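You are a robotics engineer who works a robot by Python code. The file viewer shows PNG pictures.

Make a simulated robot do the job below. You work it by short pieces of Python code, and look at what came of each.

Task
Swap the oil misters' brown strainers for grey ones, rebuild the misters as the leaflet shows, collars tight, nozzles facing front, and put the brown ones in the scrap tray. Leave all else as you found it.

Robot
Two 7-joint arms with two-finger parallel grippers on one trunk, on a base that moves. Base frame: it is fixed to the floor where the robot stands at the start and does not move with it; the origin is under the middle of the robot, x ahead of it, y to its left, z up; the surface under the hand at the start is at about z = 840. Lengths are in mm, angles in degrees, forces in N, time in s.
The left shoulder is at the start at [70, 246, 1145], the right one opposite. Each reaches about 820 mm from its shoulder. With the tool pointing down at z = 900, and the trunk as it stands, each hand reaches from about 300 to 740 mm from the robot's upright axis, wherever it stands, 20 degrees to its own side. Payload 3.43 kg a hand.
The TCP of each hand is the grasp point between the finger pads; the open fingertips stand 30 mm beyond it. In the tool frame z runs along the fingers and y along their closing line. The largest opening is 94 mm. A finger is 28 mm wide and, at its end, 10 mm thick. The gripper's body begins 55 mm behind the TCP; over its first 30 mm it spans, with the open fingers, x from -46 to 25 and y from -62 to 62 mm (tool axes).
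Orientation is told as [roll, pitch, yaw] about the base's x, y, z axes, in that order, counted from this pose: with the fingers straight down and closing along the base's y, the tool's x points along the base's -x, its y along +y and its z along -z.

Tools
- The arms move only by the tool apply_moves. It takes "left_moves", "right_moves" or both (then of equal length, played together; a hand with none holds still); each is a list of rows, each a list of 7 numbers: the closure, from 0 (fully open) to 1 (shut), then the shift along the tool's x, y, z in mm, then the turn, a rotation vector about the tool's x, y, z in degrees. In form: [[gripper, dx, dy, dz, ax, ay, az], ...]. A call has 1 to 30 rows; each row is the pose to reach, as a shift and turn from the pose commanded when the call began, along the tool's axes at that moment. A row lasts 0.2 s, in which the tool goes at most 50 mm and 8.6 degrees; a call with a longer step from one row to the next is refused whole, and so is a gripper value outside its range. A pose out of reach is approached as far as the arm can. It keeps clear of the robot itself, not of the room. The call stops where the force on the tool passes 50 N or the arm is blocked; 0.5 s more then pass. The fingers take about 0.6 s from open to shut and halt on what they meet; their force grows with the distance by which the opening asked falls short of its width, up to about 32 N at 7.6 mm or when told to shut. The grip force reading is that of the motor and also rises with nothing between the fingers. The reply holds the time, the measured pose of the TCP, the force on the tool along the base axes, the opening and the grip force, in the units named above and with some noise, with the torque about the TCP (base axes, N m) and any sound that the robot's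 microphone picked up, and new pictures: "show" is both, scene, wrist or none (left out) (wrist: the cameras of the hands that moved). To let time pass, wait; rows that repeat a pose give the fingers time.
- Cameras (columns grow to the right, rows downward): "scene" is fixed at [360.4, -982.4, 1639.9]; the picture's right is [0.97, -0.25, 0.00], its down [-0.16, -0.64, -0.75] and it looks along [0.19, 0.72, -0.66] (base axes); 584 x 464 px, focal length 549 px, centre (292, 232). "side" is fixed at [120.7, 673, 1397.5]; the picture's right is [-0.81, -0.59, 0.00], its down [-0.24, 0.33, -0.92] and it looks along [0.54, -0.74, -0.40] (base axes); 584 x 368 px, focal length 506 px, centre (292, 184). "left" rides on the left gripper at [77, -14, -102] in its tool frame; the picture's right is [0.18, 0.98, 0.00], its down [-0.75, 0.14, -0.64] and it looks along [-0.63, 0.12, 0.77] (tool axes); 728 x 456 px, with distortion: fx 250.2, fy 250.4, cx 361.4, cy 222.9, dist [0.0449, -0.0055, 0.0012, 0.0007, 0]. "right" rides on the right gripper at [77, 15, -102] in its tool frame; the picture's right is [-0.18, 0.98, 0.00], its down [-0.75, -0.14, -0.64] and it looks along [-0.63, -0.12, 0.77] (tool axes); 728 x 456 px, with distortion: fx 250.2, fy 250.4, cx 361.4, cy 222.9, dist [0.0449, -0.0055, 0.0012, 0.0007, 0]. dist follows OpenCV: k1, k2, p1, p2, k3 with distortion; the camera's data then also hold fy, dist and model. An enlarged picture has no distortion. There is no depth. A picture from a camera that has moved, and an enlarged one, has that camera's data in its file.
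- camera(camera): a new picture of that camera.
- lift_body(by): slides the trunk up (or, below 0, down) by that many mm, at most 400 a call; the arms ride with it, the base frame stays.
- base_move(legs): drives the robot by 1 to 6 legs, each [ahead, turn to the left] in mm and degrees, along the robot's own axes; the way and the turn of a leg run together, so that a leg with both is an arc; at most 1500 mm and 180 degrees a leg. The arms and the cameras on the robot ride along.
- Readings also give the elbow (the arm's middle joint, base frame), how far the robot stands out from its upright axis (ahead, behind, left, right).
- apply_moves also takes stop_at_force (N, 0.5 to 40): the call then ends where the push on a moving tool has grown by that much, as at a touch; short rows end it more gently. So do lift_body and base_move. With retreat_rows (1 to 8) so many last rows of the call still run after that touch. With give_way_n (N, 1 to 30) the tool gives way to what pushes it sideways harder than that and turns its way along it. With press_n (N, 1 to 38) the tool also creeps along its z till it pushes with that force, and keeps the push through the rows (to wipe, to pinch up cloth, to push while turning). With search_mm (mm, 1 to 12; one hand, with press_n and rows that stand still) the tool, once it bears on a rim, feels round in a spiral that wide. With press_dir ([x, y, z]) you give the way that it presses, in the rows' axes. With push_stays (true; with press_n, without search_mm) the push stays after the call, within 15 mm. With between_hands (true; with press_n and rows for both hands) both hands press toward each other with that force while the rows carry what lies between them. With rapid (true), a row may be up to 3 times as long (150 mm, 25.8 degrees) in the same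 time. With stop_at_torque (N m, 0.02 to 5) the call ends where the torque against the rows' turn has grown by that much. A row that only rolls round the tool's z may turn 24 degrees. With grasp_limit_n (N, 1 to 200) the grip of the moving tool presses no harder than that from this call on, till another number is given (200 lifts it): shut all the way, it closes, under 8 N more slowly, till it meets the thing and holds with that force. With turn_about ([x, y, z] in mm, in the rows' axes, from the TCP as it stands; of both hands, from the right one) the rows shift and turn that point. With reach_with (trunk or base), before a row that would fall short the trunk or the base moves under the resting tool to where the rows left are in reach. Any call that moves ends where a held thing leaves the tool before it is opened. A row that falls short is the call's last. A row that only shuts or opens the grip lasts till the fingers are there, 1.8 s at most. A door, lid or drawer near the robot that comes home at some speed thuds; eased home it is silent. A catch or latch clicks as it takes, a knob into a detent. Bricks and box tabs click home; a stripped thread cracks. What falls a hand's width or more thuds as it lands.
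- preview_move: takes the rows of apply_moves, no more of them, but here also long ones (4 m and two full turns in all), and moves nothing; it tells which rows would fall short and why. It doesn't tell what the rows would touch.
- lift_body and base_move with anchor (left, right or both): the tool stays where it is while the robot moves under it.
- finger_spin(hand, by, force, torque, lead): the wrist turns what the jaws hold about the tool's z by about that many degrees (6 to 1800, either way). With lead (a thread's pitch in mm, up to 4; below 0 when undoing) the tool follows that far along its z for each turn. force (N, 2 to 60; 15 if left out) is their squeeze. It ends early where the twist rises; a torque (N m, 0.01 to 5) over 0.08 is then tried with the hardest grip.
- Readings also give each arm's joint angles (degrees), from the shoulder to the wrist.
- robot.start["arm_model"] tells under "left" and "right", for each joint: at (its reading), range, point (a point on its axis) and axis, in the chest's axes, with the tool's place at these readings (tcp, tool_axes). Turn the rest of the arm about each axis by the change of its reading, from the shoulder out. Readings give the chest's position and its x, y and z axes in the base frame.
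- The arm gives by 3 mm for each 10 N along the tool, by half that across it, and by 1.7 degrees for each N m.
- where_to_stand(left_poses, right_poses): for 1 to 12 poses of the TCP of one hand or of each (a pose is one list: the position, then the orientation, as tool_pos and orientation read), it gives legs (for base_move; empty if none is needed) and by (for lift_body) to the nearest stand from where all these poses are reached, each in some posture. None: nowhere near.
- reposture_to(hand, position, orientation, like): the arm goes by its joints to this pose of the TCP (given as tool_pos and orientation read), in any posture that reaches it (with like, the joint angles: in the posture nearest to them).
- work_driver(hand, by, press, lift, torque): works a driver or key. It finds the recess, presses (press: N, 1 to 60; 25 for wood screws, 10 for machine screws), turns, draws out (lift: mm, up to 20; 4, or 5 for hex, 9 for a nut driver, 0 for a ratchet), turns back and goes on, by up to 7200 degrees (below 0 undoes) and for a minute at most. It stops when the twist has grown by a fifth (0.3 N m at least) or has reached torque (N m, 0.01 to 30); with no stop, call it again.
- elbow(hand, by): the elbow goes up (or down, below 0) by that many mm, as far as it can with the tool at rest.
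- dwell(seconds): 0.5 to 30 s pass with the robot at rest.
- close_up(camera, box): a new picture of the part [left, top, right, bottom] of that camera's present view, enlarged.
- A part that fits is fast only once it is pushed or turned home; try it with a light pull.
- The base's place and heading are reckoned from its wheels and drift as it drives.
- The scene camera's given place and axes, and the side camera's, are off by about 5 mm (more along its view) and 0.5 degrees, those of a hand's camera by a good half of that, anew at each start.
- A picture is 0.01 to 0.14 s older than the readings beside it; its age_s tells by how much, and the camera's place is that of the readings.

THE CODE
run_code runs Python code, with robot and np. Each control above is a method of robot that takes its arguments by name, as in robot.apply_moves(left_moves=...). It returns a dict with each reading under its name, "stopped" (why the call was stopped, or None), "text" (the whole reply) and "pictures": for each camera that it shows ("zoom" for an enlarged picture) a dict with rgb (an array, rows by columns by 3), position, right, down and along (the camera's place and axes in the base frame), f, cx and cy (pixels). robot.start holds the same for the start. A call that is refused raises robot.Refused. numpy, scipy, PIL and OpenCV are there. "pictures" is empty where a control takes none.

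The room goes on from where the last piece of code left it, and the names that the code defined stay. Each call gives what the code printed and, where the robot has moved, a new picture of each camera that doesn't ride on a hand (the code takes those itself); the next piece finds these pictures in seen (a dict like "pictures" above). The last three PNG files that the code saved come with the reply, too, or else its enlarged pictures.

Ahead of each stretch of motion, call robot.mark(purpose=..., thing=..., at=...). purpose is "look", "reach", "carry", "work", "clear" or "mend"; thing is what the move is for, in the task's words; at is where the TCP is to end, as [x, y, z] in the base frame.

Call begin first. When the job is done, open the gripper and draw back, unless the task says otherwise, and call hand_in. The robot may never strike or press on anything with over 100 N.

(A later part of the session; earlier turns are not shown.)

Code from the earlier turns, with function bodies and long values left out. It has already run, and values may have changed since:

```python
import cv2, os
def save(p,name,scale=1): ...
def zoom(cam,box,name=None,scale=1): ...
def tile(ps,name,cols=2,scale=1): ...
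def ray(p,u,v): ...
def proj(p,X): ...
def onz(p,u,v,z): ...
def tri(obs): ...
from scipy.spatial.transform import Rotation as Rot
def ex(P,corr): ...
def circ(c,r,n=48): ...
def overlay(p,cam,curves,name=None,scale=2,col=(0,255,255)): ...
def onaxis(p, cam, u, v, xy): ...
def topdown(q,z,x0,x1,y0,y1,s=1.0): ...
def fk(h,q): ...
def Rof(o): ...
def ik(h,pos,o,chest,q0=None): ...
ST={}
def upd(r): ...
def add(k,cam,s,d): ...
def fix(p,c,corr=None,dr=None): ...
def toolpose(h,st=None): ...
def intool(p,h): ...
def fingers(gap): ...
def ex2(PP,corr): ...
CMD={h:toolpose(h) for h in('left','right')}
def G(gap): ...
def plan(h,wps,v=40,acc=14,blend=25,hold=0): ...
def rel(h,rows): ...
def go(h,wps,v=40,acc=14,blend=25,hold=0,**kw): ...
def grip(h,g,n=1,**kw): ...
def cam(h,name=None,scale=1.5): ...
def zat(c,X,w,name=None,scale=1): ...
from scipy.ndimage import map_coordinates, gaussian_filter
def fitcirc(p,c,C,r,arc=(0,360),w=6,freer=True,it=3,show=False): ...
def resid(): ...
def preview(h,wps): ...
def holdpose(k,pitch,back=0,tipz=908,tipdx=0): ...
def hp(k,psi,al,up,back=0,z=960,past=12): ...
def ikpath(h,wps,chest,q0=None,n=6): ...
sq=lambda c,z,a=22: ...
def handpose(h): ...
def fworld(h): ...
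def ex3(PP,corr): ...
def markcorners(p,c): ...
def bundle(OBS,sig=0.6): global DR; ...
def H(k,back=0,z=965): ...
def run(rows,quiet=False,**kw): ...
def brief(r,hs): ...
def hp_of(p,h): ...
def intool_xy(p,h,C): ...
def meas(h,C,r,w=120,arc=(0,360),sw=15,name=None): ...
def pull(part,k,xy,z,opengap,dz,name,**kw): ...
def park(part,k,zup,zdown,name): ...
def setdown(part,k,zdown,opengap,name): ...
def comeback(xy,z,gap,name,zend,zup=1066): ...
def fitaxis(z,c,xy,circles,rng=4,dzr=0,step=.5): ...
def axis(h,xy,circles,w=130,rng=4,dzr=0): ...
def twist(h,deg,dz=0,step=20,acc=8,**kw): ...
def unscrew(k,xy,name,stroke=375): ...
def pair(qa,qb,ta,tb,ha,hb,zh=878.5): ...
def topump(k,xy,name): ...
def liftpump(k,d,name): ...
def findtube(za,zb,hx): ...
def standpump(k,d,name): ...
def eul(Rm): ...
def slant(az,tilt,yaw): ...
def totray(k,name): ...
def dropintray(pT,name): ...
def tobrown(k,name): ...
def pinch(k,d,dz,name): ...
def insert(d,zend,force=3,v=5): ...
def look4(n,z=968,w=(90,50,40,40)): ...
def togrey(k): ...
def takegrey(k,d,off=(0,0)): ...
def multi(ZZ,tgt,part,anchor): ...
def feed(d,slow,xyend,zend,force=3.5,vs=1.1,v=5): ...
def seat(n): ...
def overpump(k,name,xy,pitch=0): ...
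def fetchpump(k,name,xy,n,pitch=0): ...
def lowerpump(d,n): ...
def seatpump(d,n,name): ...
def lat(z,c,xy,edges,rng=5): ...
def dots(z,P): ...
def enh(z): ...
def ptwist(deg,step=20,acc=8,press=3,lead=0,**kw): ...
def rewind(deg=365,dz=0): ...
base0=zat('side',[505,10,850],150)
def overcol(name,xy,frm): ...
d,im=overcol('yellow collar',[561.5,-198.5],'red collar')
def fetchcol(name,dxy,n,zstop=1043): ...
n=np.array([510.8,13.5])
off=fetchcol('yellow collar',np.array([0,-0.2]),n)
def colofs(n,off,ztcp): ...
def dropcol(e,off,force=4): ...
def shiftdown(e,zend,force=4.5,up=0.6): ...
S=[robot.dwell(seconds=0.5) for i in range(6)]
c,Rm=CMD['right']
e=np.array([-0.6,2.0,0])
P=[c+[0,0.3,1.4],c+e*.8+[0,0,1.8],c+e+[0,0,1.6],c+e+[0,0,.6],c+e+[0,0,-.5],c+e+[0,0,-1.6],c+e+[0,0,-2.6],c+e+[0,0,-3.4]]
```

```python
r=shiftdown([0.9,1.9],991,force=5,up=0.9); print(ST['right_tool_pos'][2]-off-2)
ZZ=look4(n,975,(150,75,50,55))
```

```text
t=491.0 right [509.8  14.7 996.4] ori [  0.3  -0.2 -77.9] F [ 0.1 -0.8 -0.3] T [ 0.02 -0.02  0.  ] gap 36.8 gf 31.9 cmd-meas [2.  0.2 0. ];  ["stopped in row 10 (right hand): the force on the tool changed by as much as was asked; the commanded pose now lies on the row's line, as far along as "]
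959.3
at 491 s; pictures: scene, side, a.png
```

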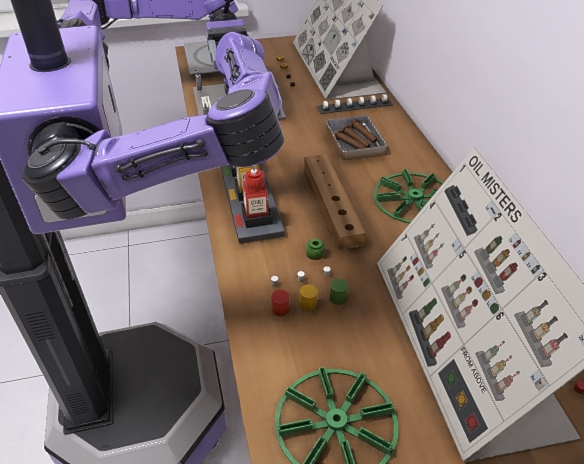

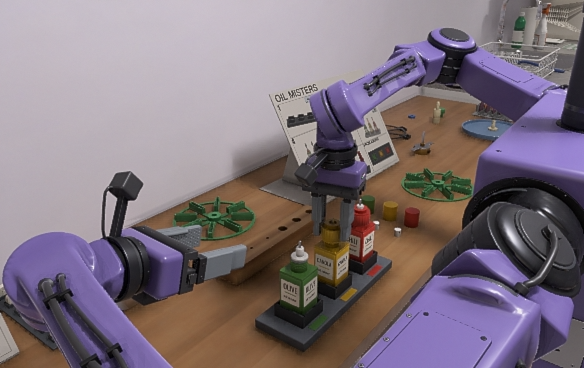

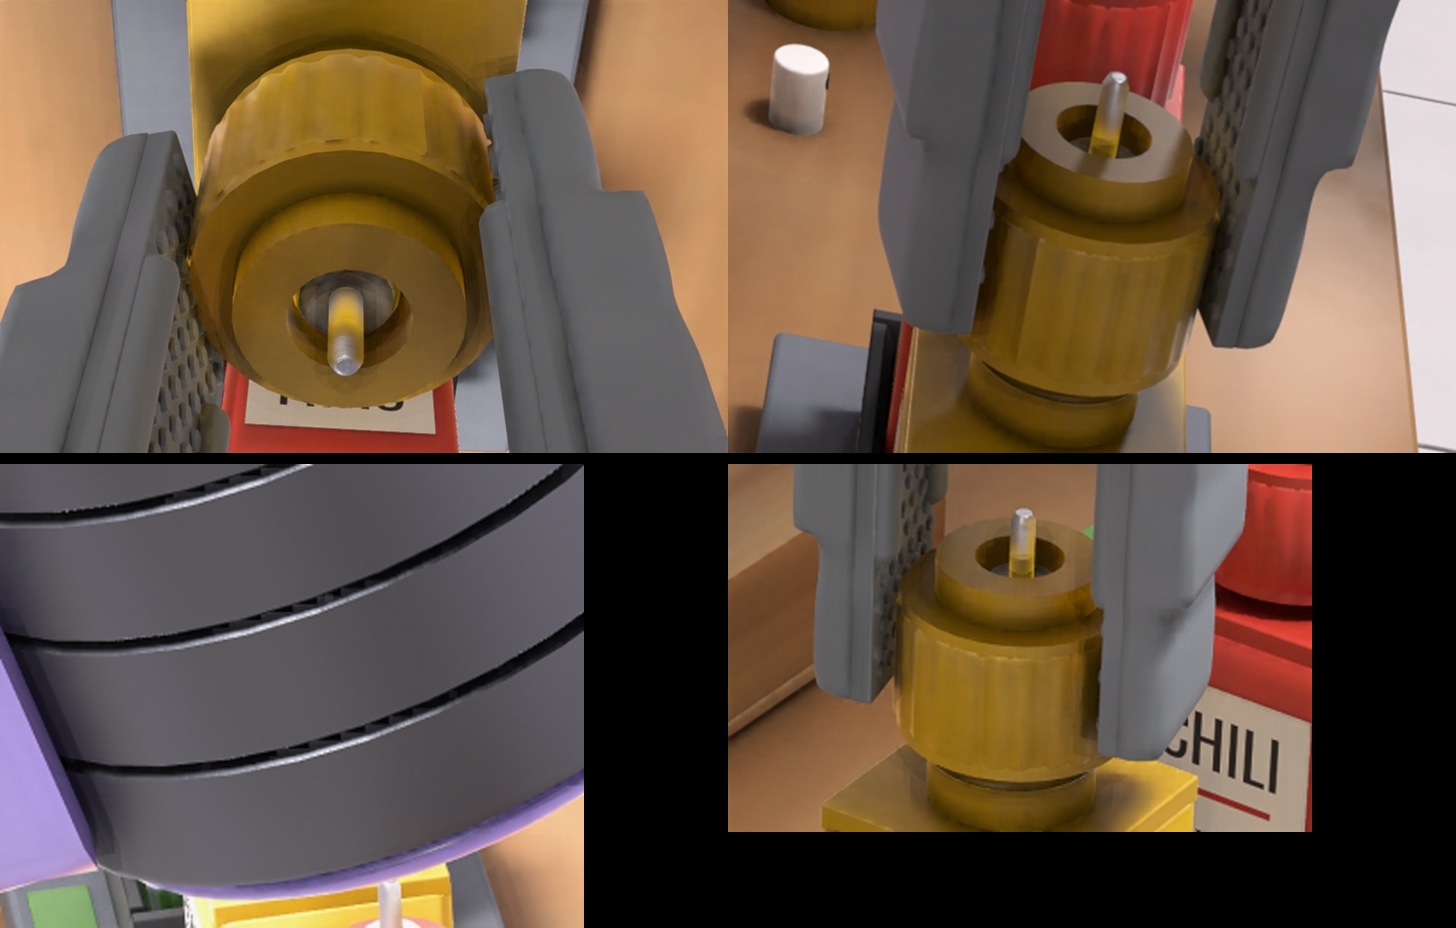

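```python
def stroke(deg,slow=0,shift=(0,0),press=3,torque=0.35,vs=4.,step=22,acc=8):
    """clockwise stroke under a light push; the last `slow` degrees at vs per row"""
    h='right'; p0,Rm0=CMD[h]; A=[];a=0;v=0
    while a<deg-1e-6:
        rem=deg-slow-a; v=min(step,v+acc if A else 5)
        v=min(v,max(vs if slow else 4,np.sqrt(max(0,2*9*rem)+(vs**2 if slow else 0))*.85)); a=min(deg,a+v); A.append(a)
    s=Rm0.T@np.array([*shift,0.])
    r=upd(robot.apply_moves(right_moves=[[1.,s[0],s[1],0,0,0,a] for a in A],press_n=press,stop_at_torque=torque))
    m,Mm=toolpose(h); t=-deg
    if r['stopped']:
        import re
        e=np.degrees(Rot.from_matrix(Mm@Rm0.T).as_rotvec()[2]); k=int(re.search(r'row (\d+)',r['stopped']).group(1)); a=-A[min(k,len(A))-1]
        t=e+360*np.round((a-e)/360)
    CMD[h]=(np.array([p0[0]+shift[0],p0[1]+shift[1],m[2]]),Rot.from_euler('z',t,degrees=True).as_matrix()@Rm0)
    brief(r,[h]); print('   rows',len(A),'turned %.0f'%t,ST['right_joint angles'])
    return r,-t
print(robot.preview_move(right_moves=[[1,0,0,0,0,0,a] for a in np.arange(20,381,20)])['text'])
robot.mark(purpose='work',thing='yellow collar',at=[510.6,14,986])
r,a1=stroke(380,shift=(-1.1,-0.8))
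ZZ=look4(n,975,(150,75,50,55))
```

```text
every row is in reach
t=495.5 right [509.6  14.4 994.6] ori [  0.1  -0.3 -54.3] F [-0.3  0.5  0.5] T [ 0.01 -0.02 -0.02] gap 36.8 gf 32.3 cmd-meas [ 1.1 -0.3  0. ];  ['stops so far: 1', "stopped in row 18 (right hand): the arm was blocked (arm near the robot's body); the commanded pose is now the measured one"]
   rows 19 turned -336 [164.0, -19.1, 34.9, 109.4, 22.0, -54.3, 102.2]
at 496 s; pictures: scene, side, a.png
```

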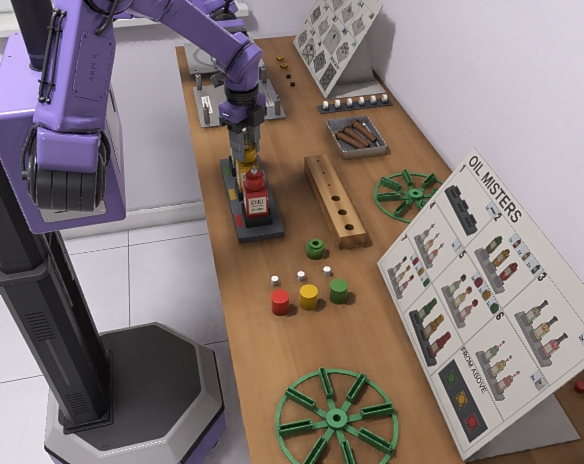

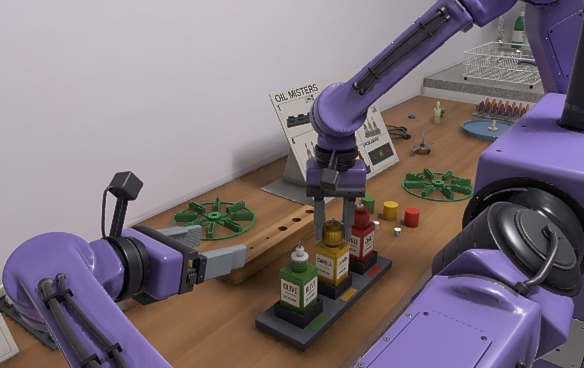

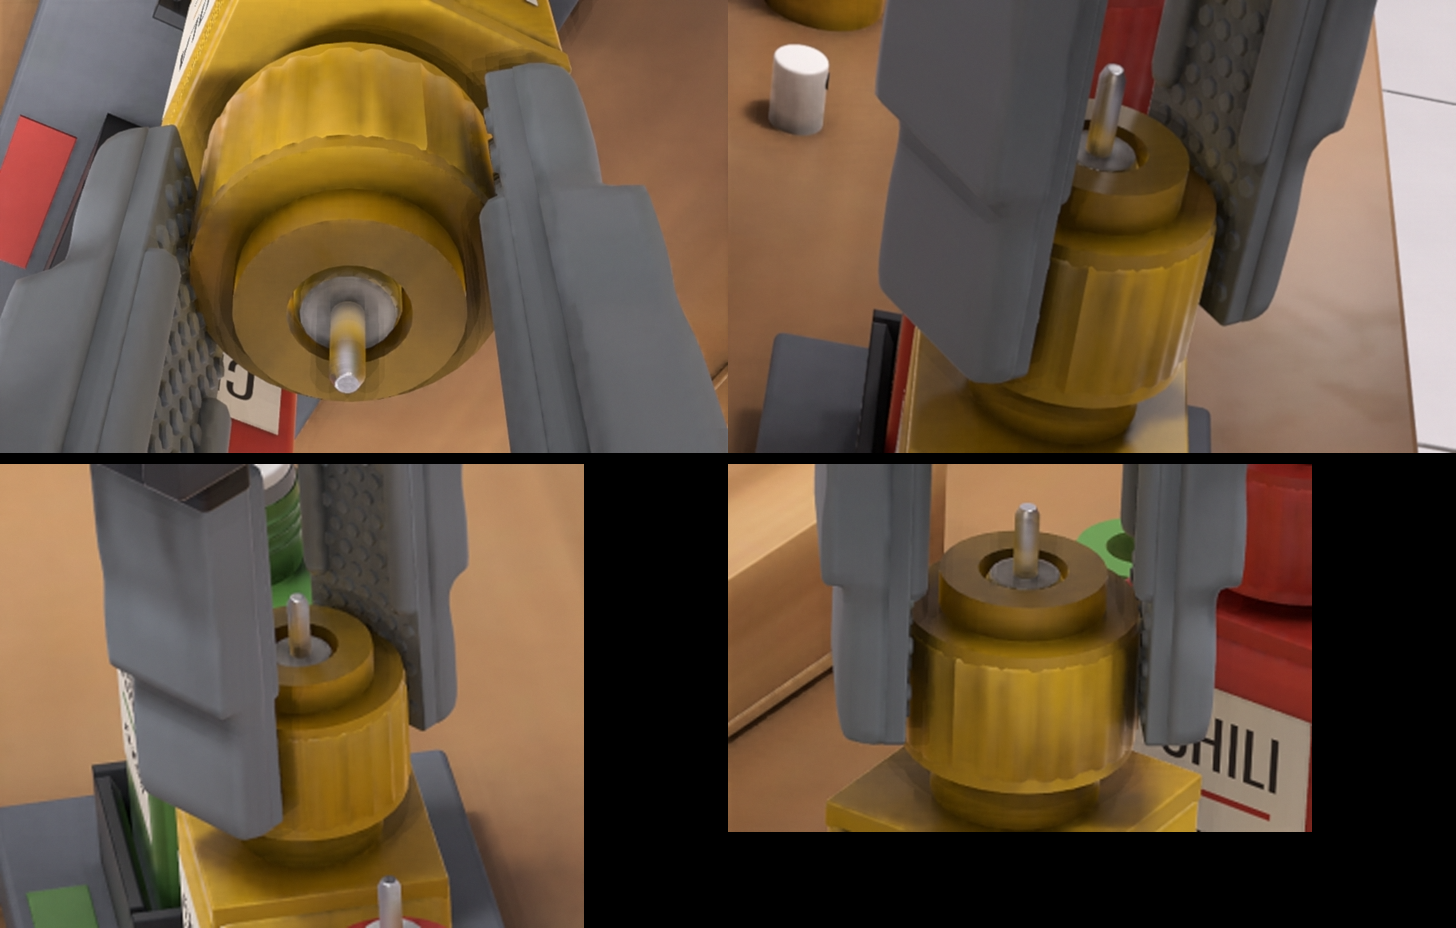

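```python
def stroke2(deg,slow=0,torque=0.35,vs=4.,step=22,acc=8,pre=0.6):
    h='right'; p0,Rm0=CMD[h]; A=[];a=0;v=0
    while a<deg-1e-6:
        rem=deg-slow-a; v=min(step,v+acc if A else 5)
        v=min(v,max(vs if slow else 4,np.sqrt(max(0,2*9*rem)+(vs**2 if slow else 0))*.85)); a=min(deg,a+v); A.append(a)
    assert len(A)<=30,len(A)
    r=upd(robot.apply_moves(right_moves=[[1.,0,0,pre+a/120,0,0,a] for a in A],stop_at_torque=torque))
    m,Mm=toolpose(h); t=-deg
    if r['stopped']:
        import re
        e=np.degrees(Rot.from_matrix(Mm@Rm0.T).as_rotvec()[2]); k=int(re.search(r'row (\d+)',r['stopped']).group(1)); a=-A[min(k,len(A))-1]
        t=e+360*np.round((a-e)/360)
    CMD[h]=(p0+[0,0,t/120-pre],Rot.from_euler('z',t,degrees=True).as_matrix()@Rm0)
    brief(r,[h]); print('   rows',len(A),'turned %.0f'%t,ST['right_joint angles'])
    return r,-t
rewind(358,-0.5)
r,a2=stroke2(382)
ZZ=look4(n,975,(150,75,50,55))
```

```text
t=500.1 right [509.5  14.9 994.3] ori [  0.2   0.2 -56.1] F [ 0.2  0.2 -0.1] T [-0.01  0.02  0.02] gap 47.8 gf 0.1 cmd-meas [ 1.2 -0.8 -0.2];  ['stops so far: 1']
   turned 358 joints [87.1, 19.8, 100.1, 109.3, -46.9, -123.2, -171.9]
t=505.5 right [509.8  14.  990.8] ori [  0.2   0.2 -78.7] F [0.2 1.8 3.4] T [0.19 0.06 0.04] gap 37.1 gf 32.0 cmd-meas [ 0.9  0.1 -0.5];  ['stops so far: 1']
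   rows 20 turned -382 [156.3, -9.9, 39.6, 109.4, 3.9, -54.0, 140.1]
at 506 s; pictures: scene, side, a.png
```

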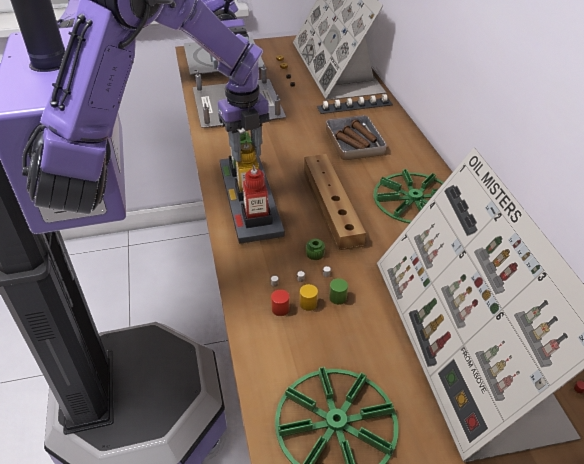

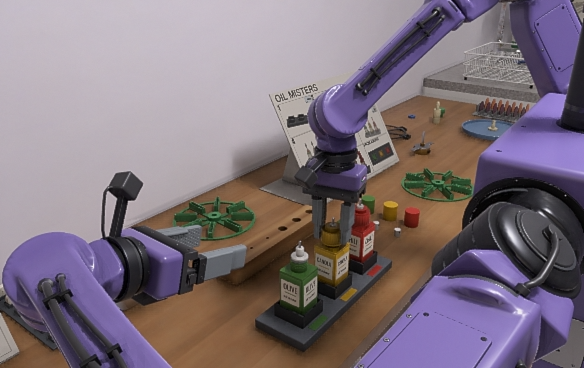

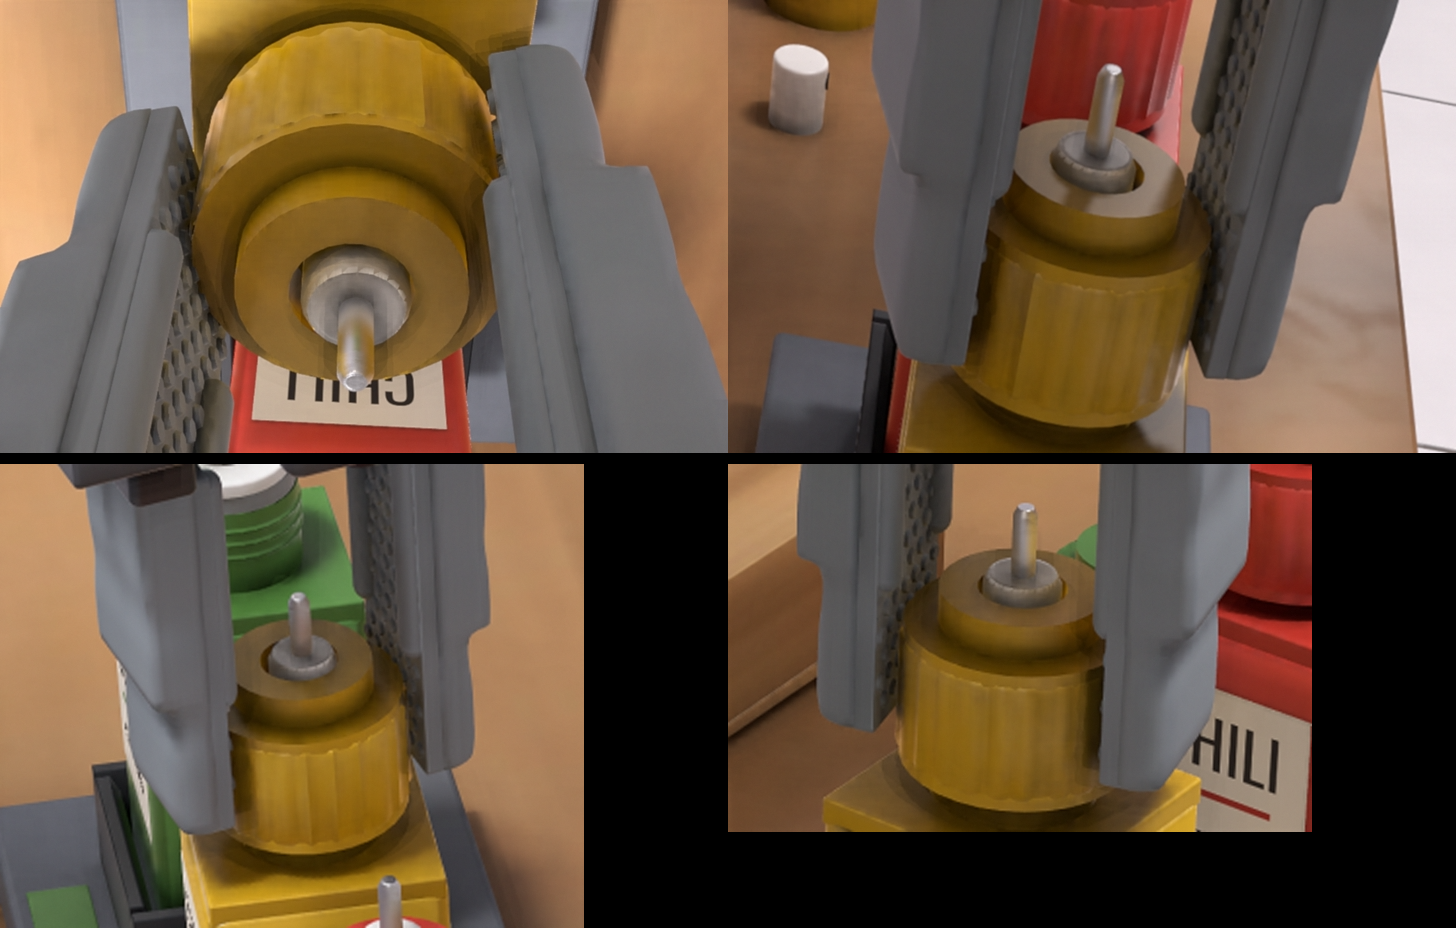

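```python
rewind(384,0)
r,a3=stroke2(402,slow=42,torque=0.5,vs=4.,pre=0.3); print(a1+a2+a3, r['stopped'])
ZZ=look4(n,975,(150,75,50,55))
```

```text
t=510.2 right [512.2  14.3 989.4] ori [  0.2   0.  -53.9] F [-0.2 -0.1  0.1] T [-0.04  0.01 -0.01] gap 48.0 gf 0.0 cmd-meas [-1.5 -0.2  0.9];  ['stops so far: 1']
   turned 384 joints [81.1, 18.9, 103.8, 109.3, -48.1, -129.2, -170.8]
Traceback (most recent call last):
  File "code146", line 2, in <module>
    r,a3=stroke2(402,slow=42,torque=0.5,vs=4.,pre=0.3); print(a1+a2+a3, r['stopped'])
         ~~~~~~~^^^^^^^^^^^^^^^^^^^^^^^^^^^^^^^^^^^^^^
  File "code145", line 7, in stroke2
    r=upd(robot.apply_moves(right_moves=[[1.,0,0,pre+a/120,0,0,a] for a in A],stop_at_torque=torque))
          ~~~~~~~~~~~~~~~~~^^^^^^^^^^^^^^^^^^^^^^^^^^^^^^^^^^^^^^^^^^^^^^^^^^^^^^^^^^^^^^^^^^^^^^^^^
Refused: 400.2339559987612 is not a number from -400 to 400
at 511 s; pictures: scene, side
```

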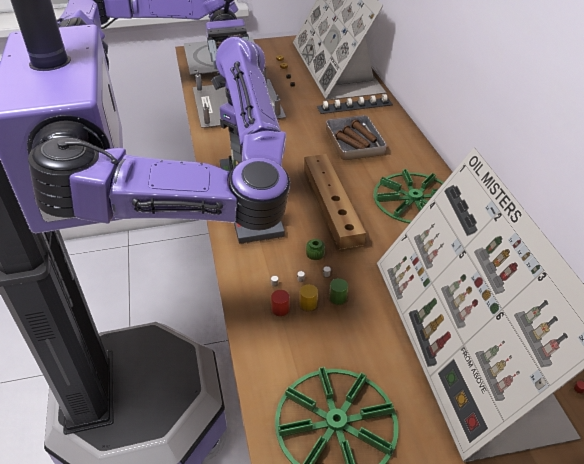

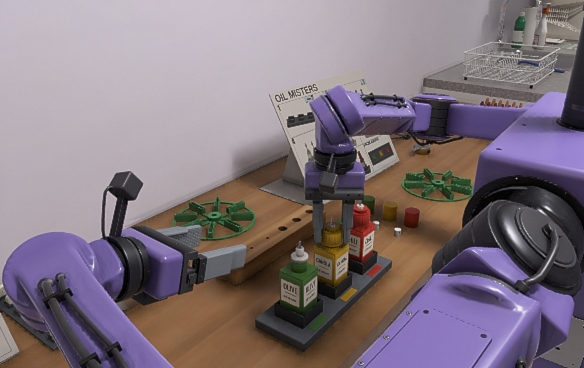

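```python
r,a3=stroke2(399,slow=40,torque=0.5,vs=4.,pre=0.3); print(a1+a2+a3, r['stopped'])
ZZ=look4(n,975,(150,75,50,55))
```

```text
t=516.2 right [509.9  13.1 985.9] ori [  0.5  -0.1 -72.9] F [-0.1  0.2 -0.1] T [ 0.02  0.03 -0.03] gap 37.2 gf 31.6 cmd-meas [0.8 1.  1. ];  ['stops so far: 1', 'stopped in row 24 (right hand): the torque grew by the amount asked; the commanded pose is now the measured one']
   rows 28 turned -379 [155.2, -9.6, 40.1, 109.7, 1.2, -53.1, 136.2]
1096.899440472646 stopped in row 24 (right hand): the torque grew by the amount asked; the commanded pose is now the measured one
at 516 s; pictures: scene, side, a.png
```

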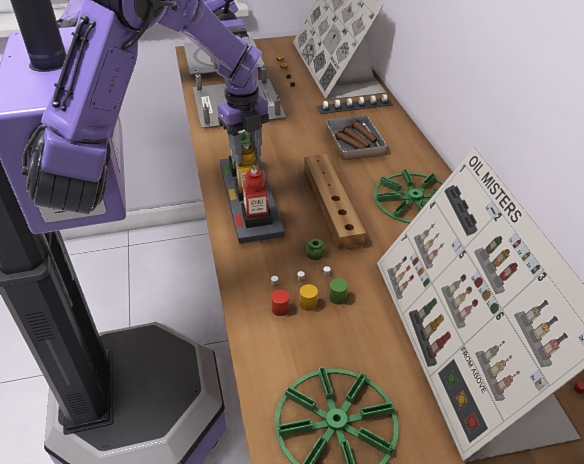

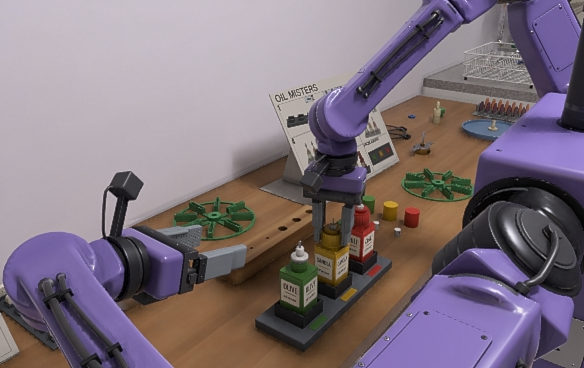

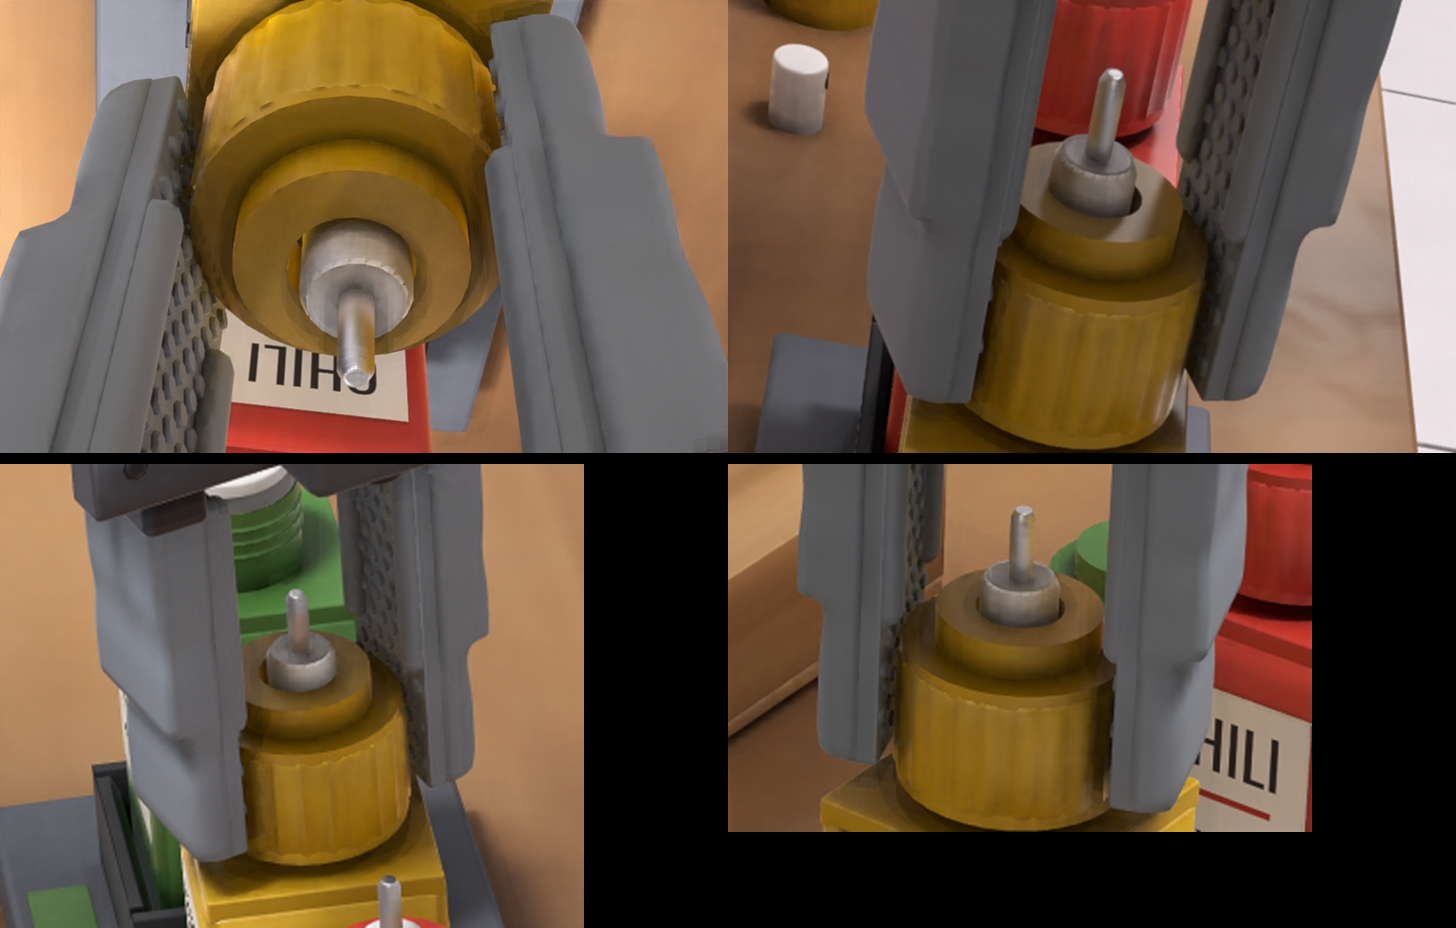

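```python
CMD['right']=(np.array([*CMD['right'][0][:2],ST['right_tool_pos'][2]]),CMD['right'][1])
r,a=twist('right',-14,step=2,acc=2,stop_at_torque=0.6); print(r['stopped'],r.get('heard'))
assert r['stopped'] and 'torque' in r['stopped']
d,im=overcol('green collar',[609.5,-202],'yellow collar')
tile([im,zat('side',[510,15,975],110),zat('left',[513,100,975],90),zat('scene',[608,-201,865],60)],'a.png')
```

```text
t=518.8 right [510.3  13.1 986. ] ori [  0.4   0.1 -85.9] F [0.3 1.3 0. ] T [-0.02 -0.03  0.44] gap 36.2 gf 32.0 cmd-meas [ 0.4  1.  -0.1];  ['stops so far: 1']
   turned -14 joints [157.3, -12.1, 38.5, 109.7, 6.6, -52.4, 144.6]
None None
Traceback (most recent call last):
  File "code148", line 3, in <module>
    assert r['stopped'] and 'torque' in r['stopped']
           ^^^^^^^^^^^^^^^^^^^^^^^^^^^^^^^^^^^^^^^^^
AssertionError
at 519 s; pictures: scene, side
```

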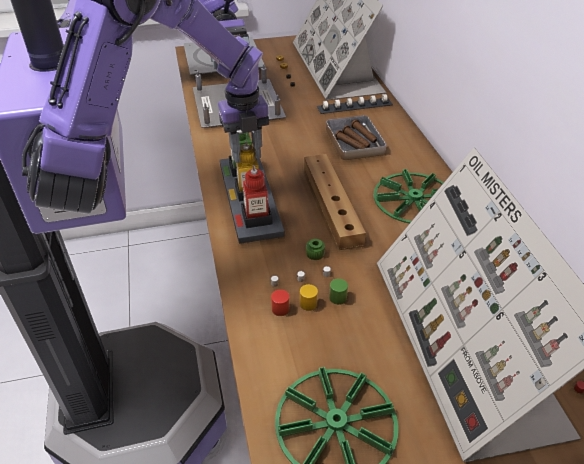

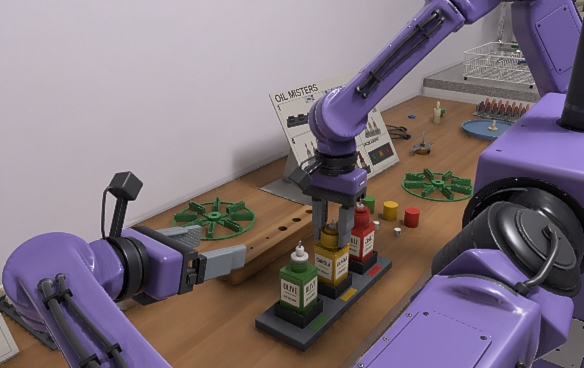

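```python
Z2=[zat(c_,[*n,975],w_) for c_,w_ in zip(('right','left','scene','side'),(150,75,50,55))]
tile([ZZ[0],Z2[0],enh(ZZ[1]),enh(Z2[1])],'a.png'); tile([ZZ[3],Z2[3],base0,zat('side',[505,10,850],150)],'b.png')
```

```text
at 519 s; pictures: a.png, b.png
```

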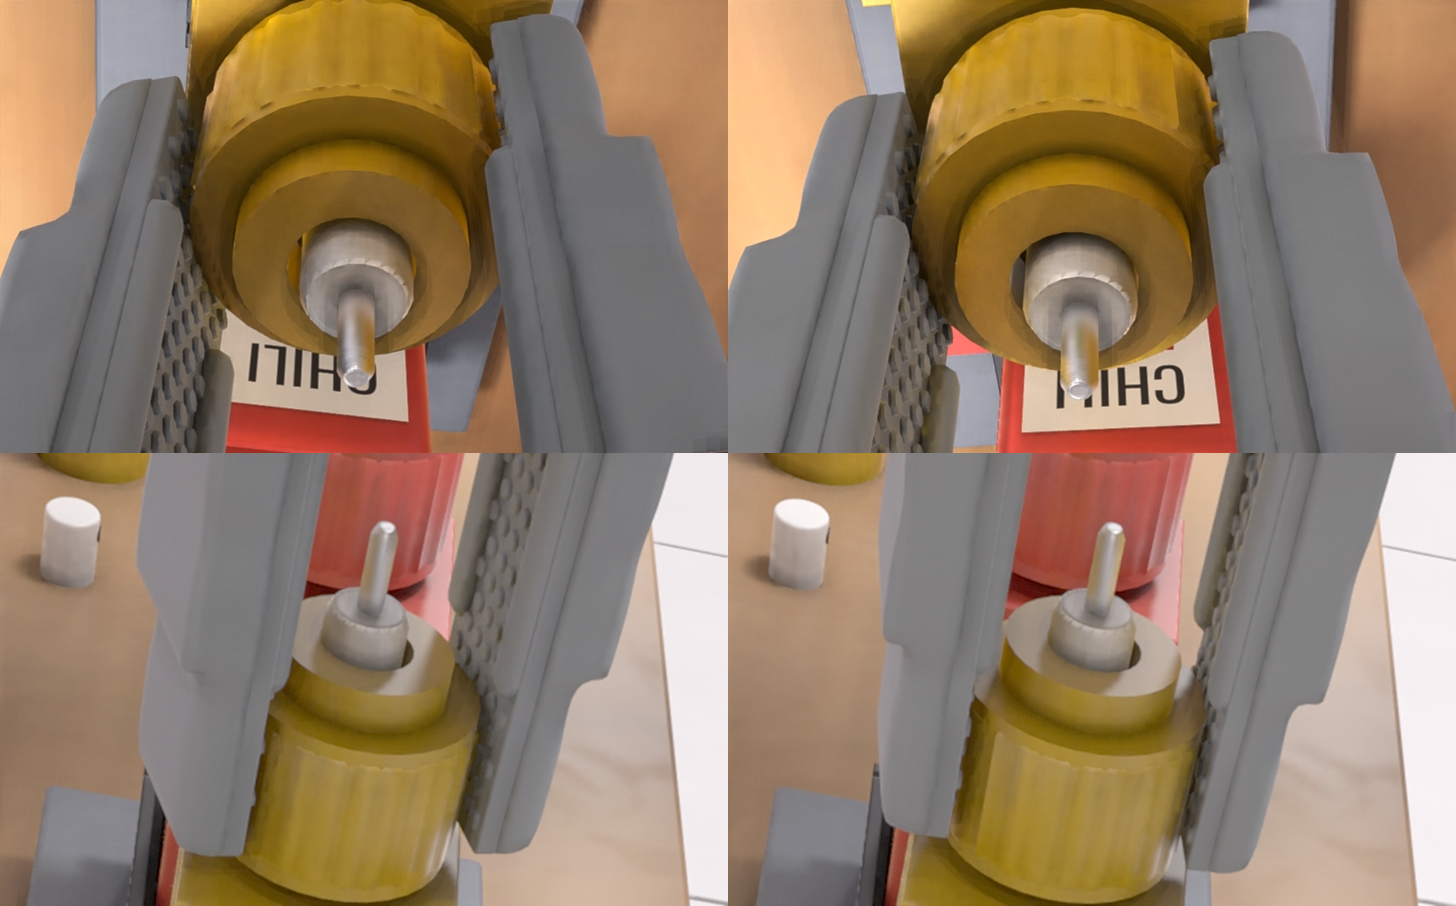

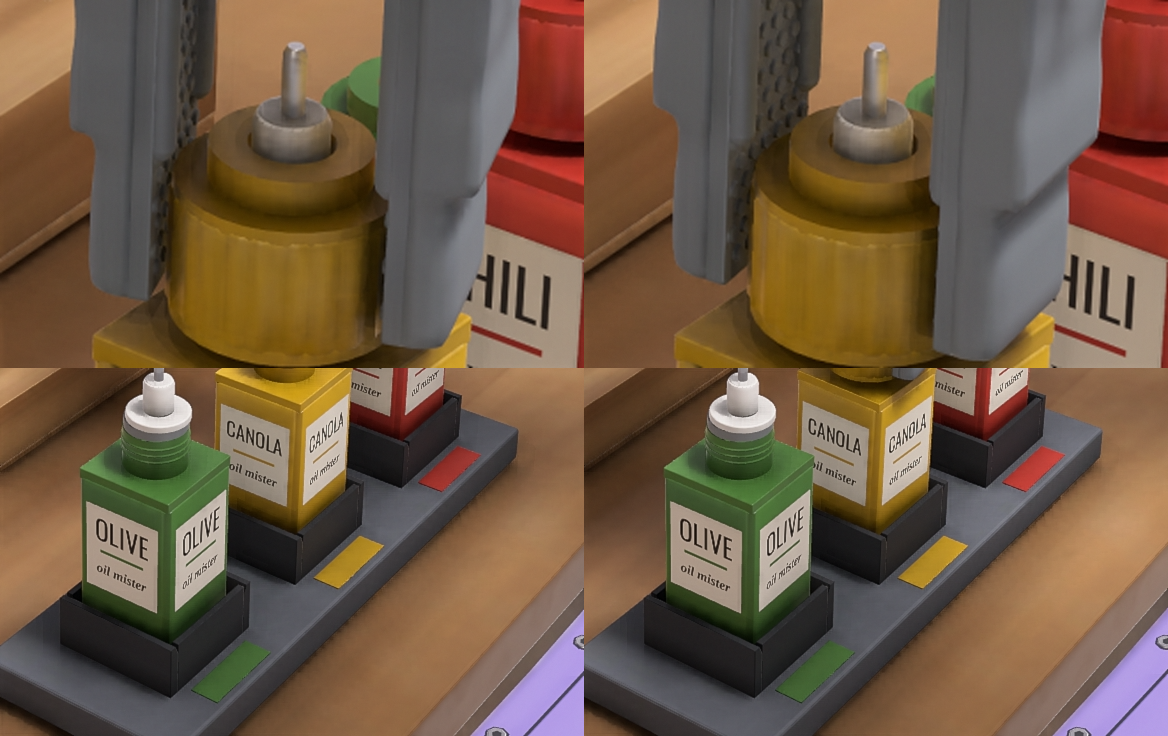

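```python
def con(a,box,s=2):
    g=a[box[1]:box[3],box[0]:box[2]].astype(float).mean(2); g=gaussian_filter(g,.8); g=g-gaussian_filter(g,18)
    g=np.clip(128+g*11,0,255).astype(np.uint8); g=cv2.resize(g,None,fx=s,fy=s,interpolation=cv2.INTER_CUBIC); return np.dstack([g]*3)
tile([con(ZZ[0]['rgb'],(180,0,540,220)),con(Z2[0]['rgb'],(174,14,534,234)),con(ZZ[1]['rgb'],(180,240,540,452)),con(Z2[1]['rgb'],(180,240,540,452))],'a.png')
tile([con(ZZ[2]['rgb'],(180,230,470,420)),con(Z2[2]['rgb'],(180,230,470,420)),con(ZZ[3]['rgb'],(140,180,430,368)),con(Z2[3]['rgb'],(140,180,430,368))],'b.png')
```

```text
at 519 s; pictures: a.png, b.png
```

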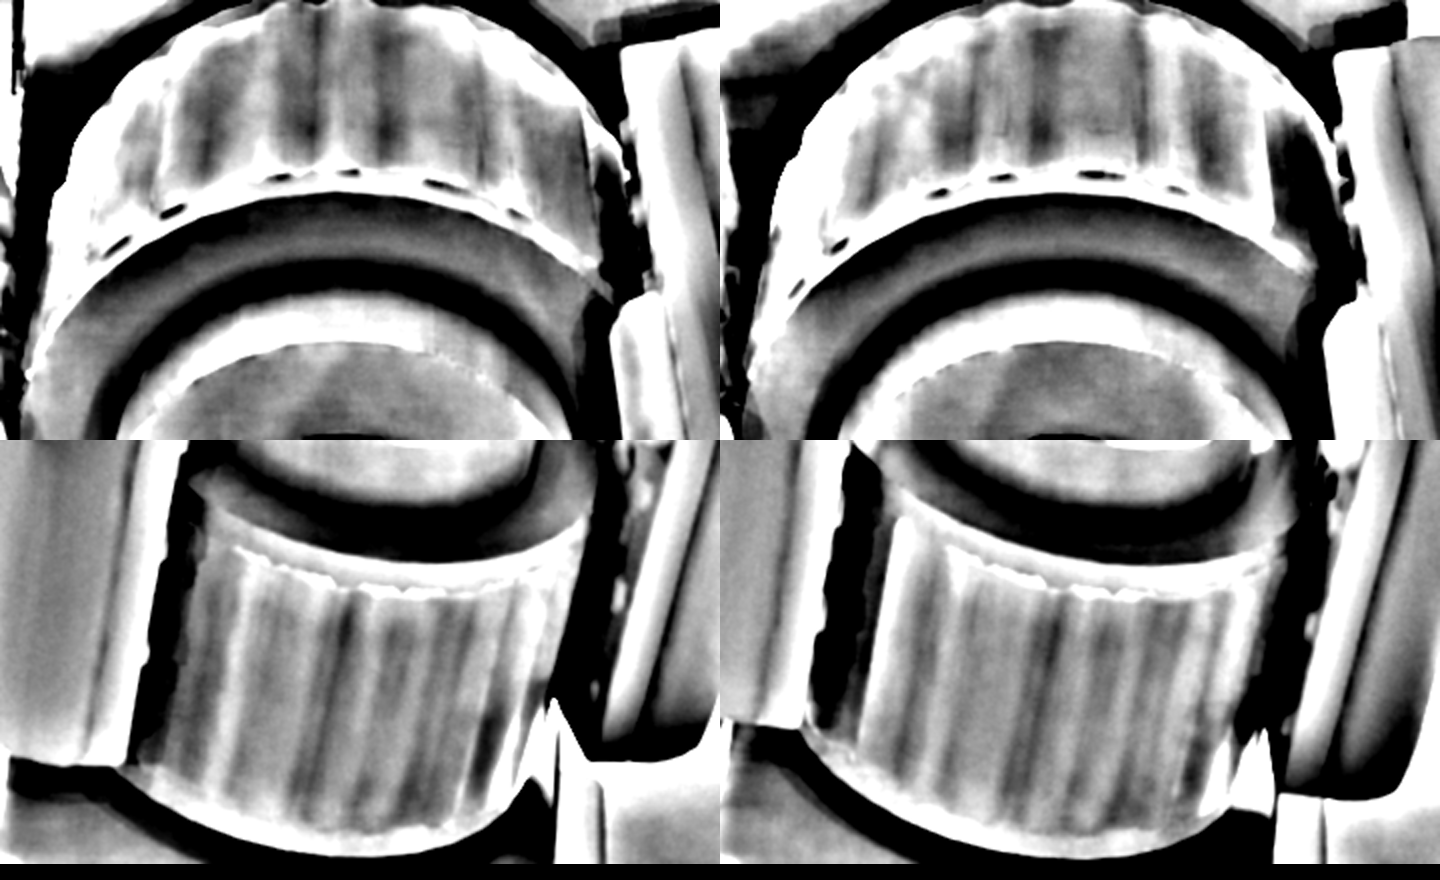

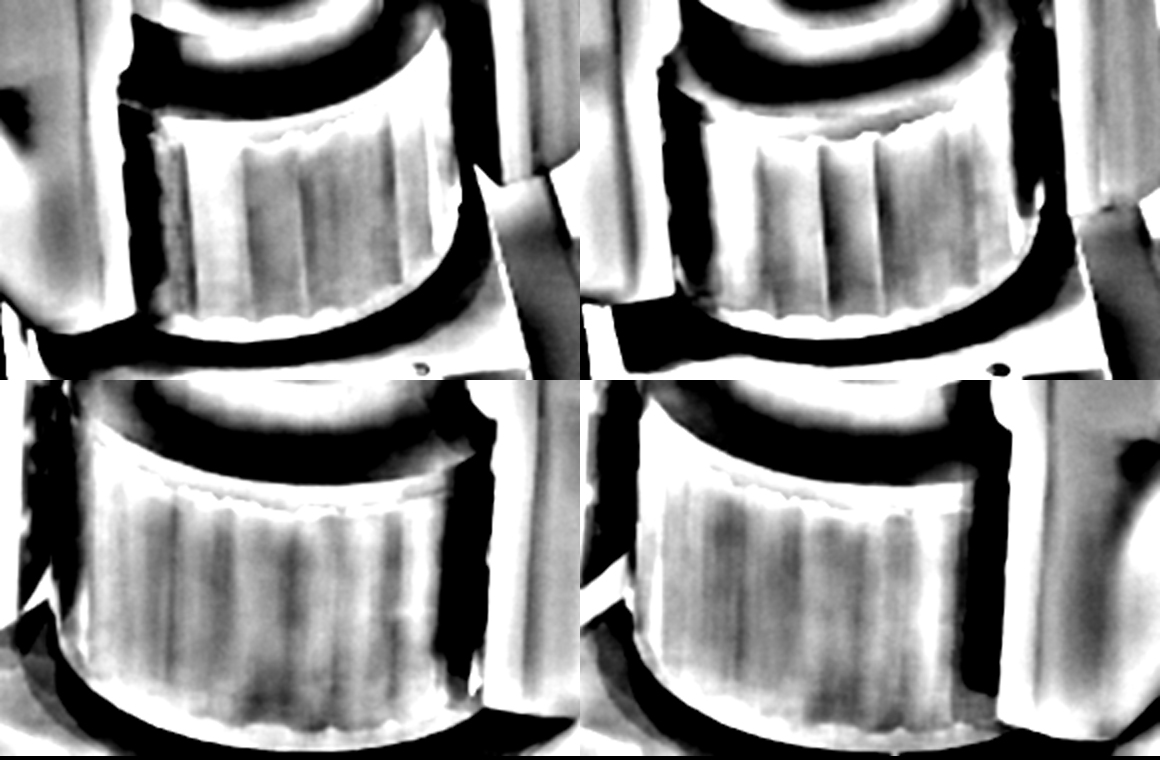

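```python
def overcol(name,xy,frm,yaw=180):
    robot.mark(purpose='clear',thing=frm,at=[*CMD['right'][0][:2],1040])
    grip('right',G(48),quiet=True)
    c,Rm=CMD['right']; y0=ST['right_orientation'][2]
    if y0<-120: y0+=360
    f=lambda t:[0,0,y0+(yaw-y0)*t]
    robot.mark(purpose='reach',thing=name,at=[*xy,876])
    wps=[([c[0],c[1],1046],f(.12),G(50)),([xy[0]-6,xy[1]+22,1046],f(.65)),([*xy,975],f(.9)),([*xy,935],f(1)),([*xy,910],f(1))]
    go('right',wps,v=42,acc=11,blend=[18,30,30,10])
    d,im,z=axis('right',np.array(xy),[(873.5,13.1,None),(873.5,6.9,None),(868.5,18.4,(-60,60))],w=130,rng=6,dzr=3)
    return d,im
d,im=overcol('green collar',[608.5,-201],'yellow collar',90)
tile([im,zat('side',[510,15,975],110),zat('left',[513,100,975],90),zat('scene',[608,-201,865],80)],'a.png')
```

```text
t=525.7 right [ 611.6 -201.8  911.8] ori [-0.4 -0.3 90.1] F [-0.4 -0.1 -0.7] T [-0.01 -0.04  0.02] gap 49.1 gf 0.0 cmd-meas [-3.1  0.8 -1.8];  ['stops so far: 1']
axis [ 609.2 -200.7    2.5] score 0.76 rel hand [-3.85 -2.62] hand [ 613.05 -198.08  913.86]
at 526 s; pictures: scene, side, a.png
```

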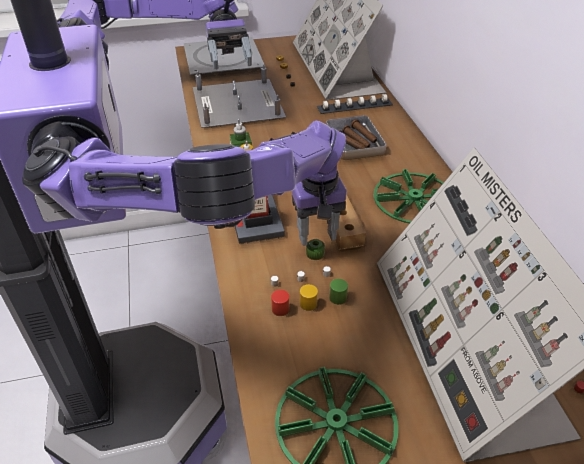

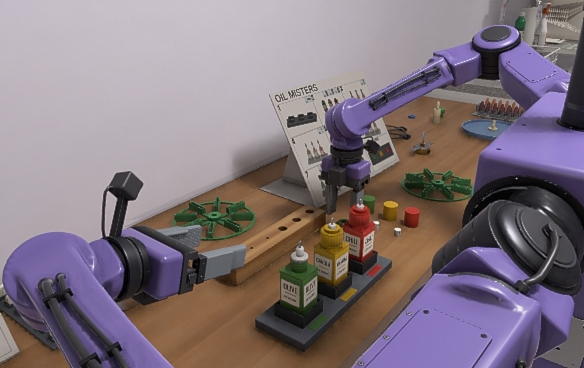

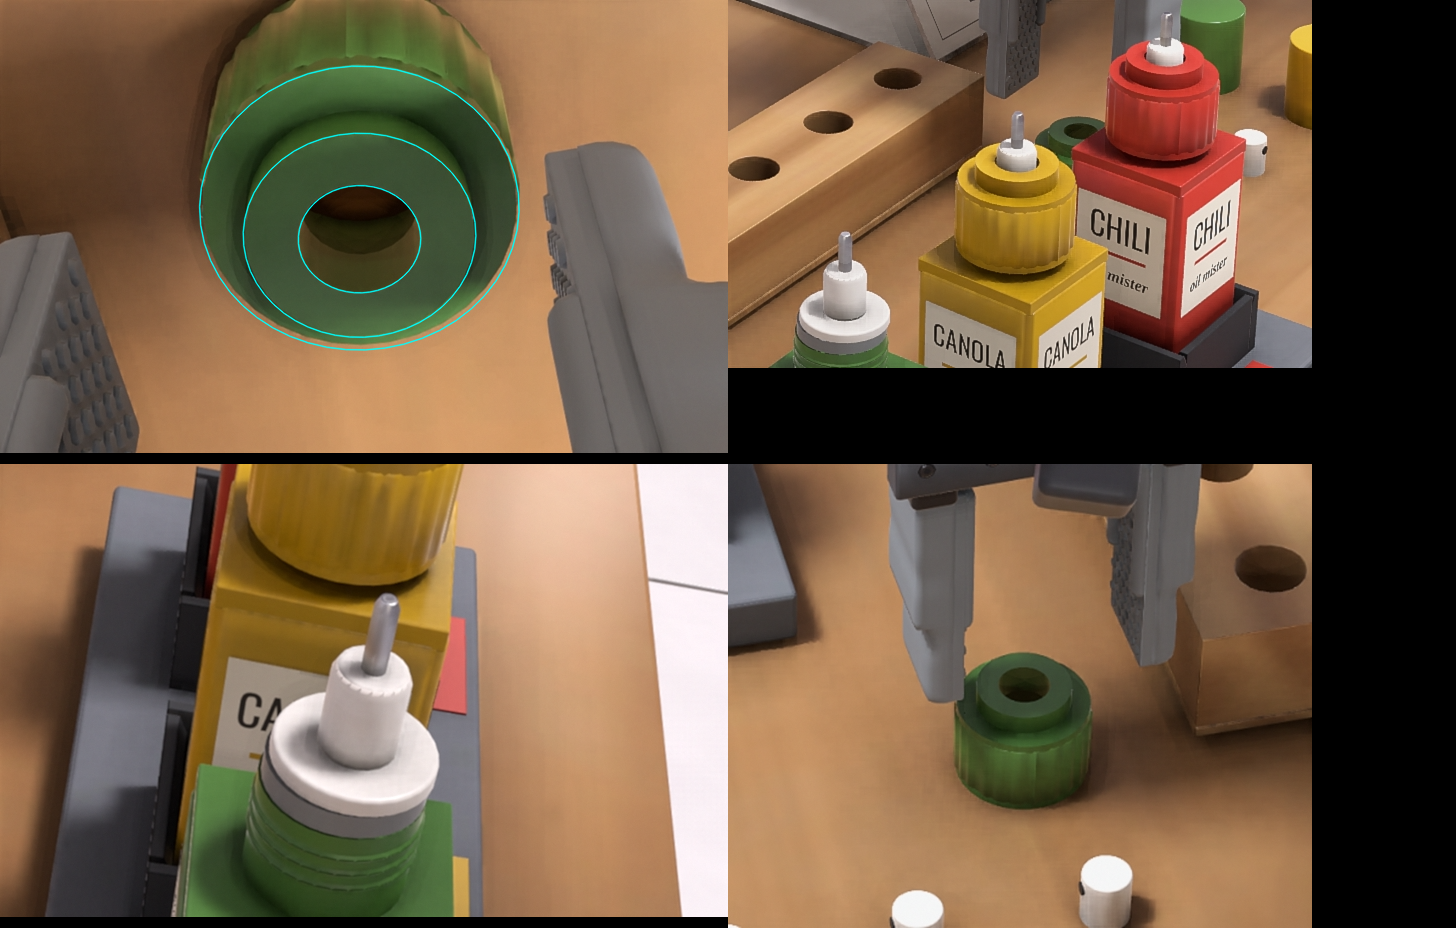

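```python
c=CMD['right'][0]; p=c[:2]+[-2.8,-2.0]
go('right',[([*p,898],None,G(47)),([*p,875.5],None,G(44))],v=16,acc=7,blend=6)
d,im,z=axis('right',[609,-200.7],[(873.5,13.1,None),(873.5,6.9,None),(868.5,18.4,(-50,50))],w=130,rng=4,dzr=3)
tile([im,zat('scene',[608,-201,865],70)],'a.png')
```

```text
t=527.2 right [ 606.4 -203.6  877.5] ori [-0.4 -0.3 90.1] F [-0.2 -0.3 -0.6] T [ 0.01 -0.01  0.  ] gap 44.4 gf 0.0 cmd-meas [-0.7  0.6 -2. ];  ['stops so far: 1']
axis [ 608.6 -200.4   -0.5] score 0.73 rel hand [ 1.89 -0.21] hand [ 606.71 -200.19  878.68]
at 527 s; pictures: scene, side, a.png
```

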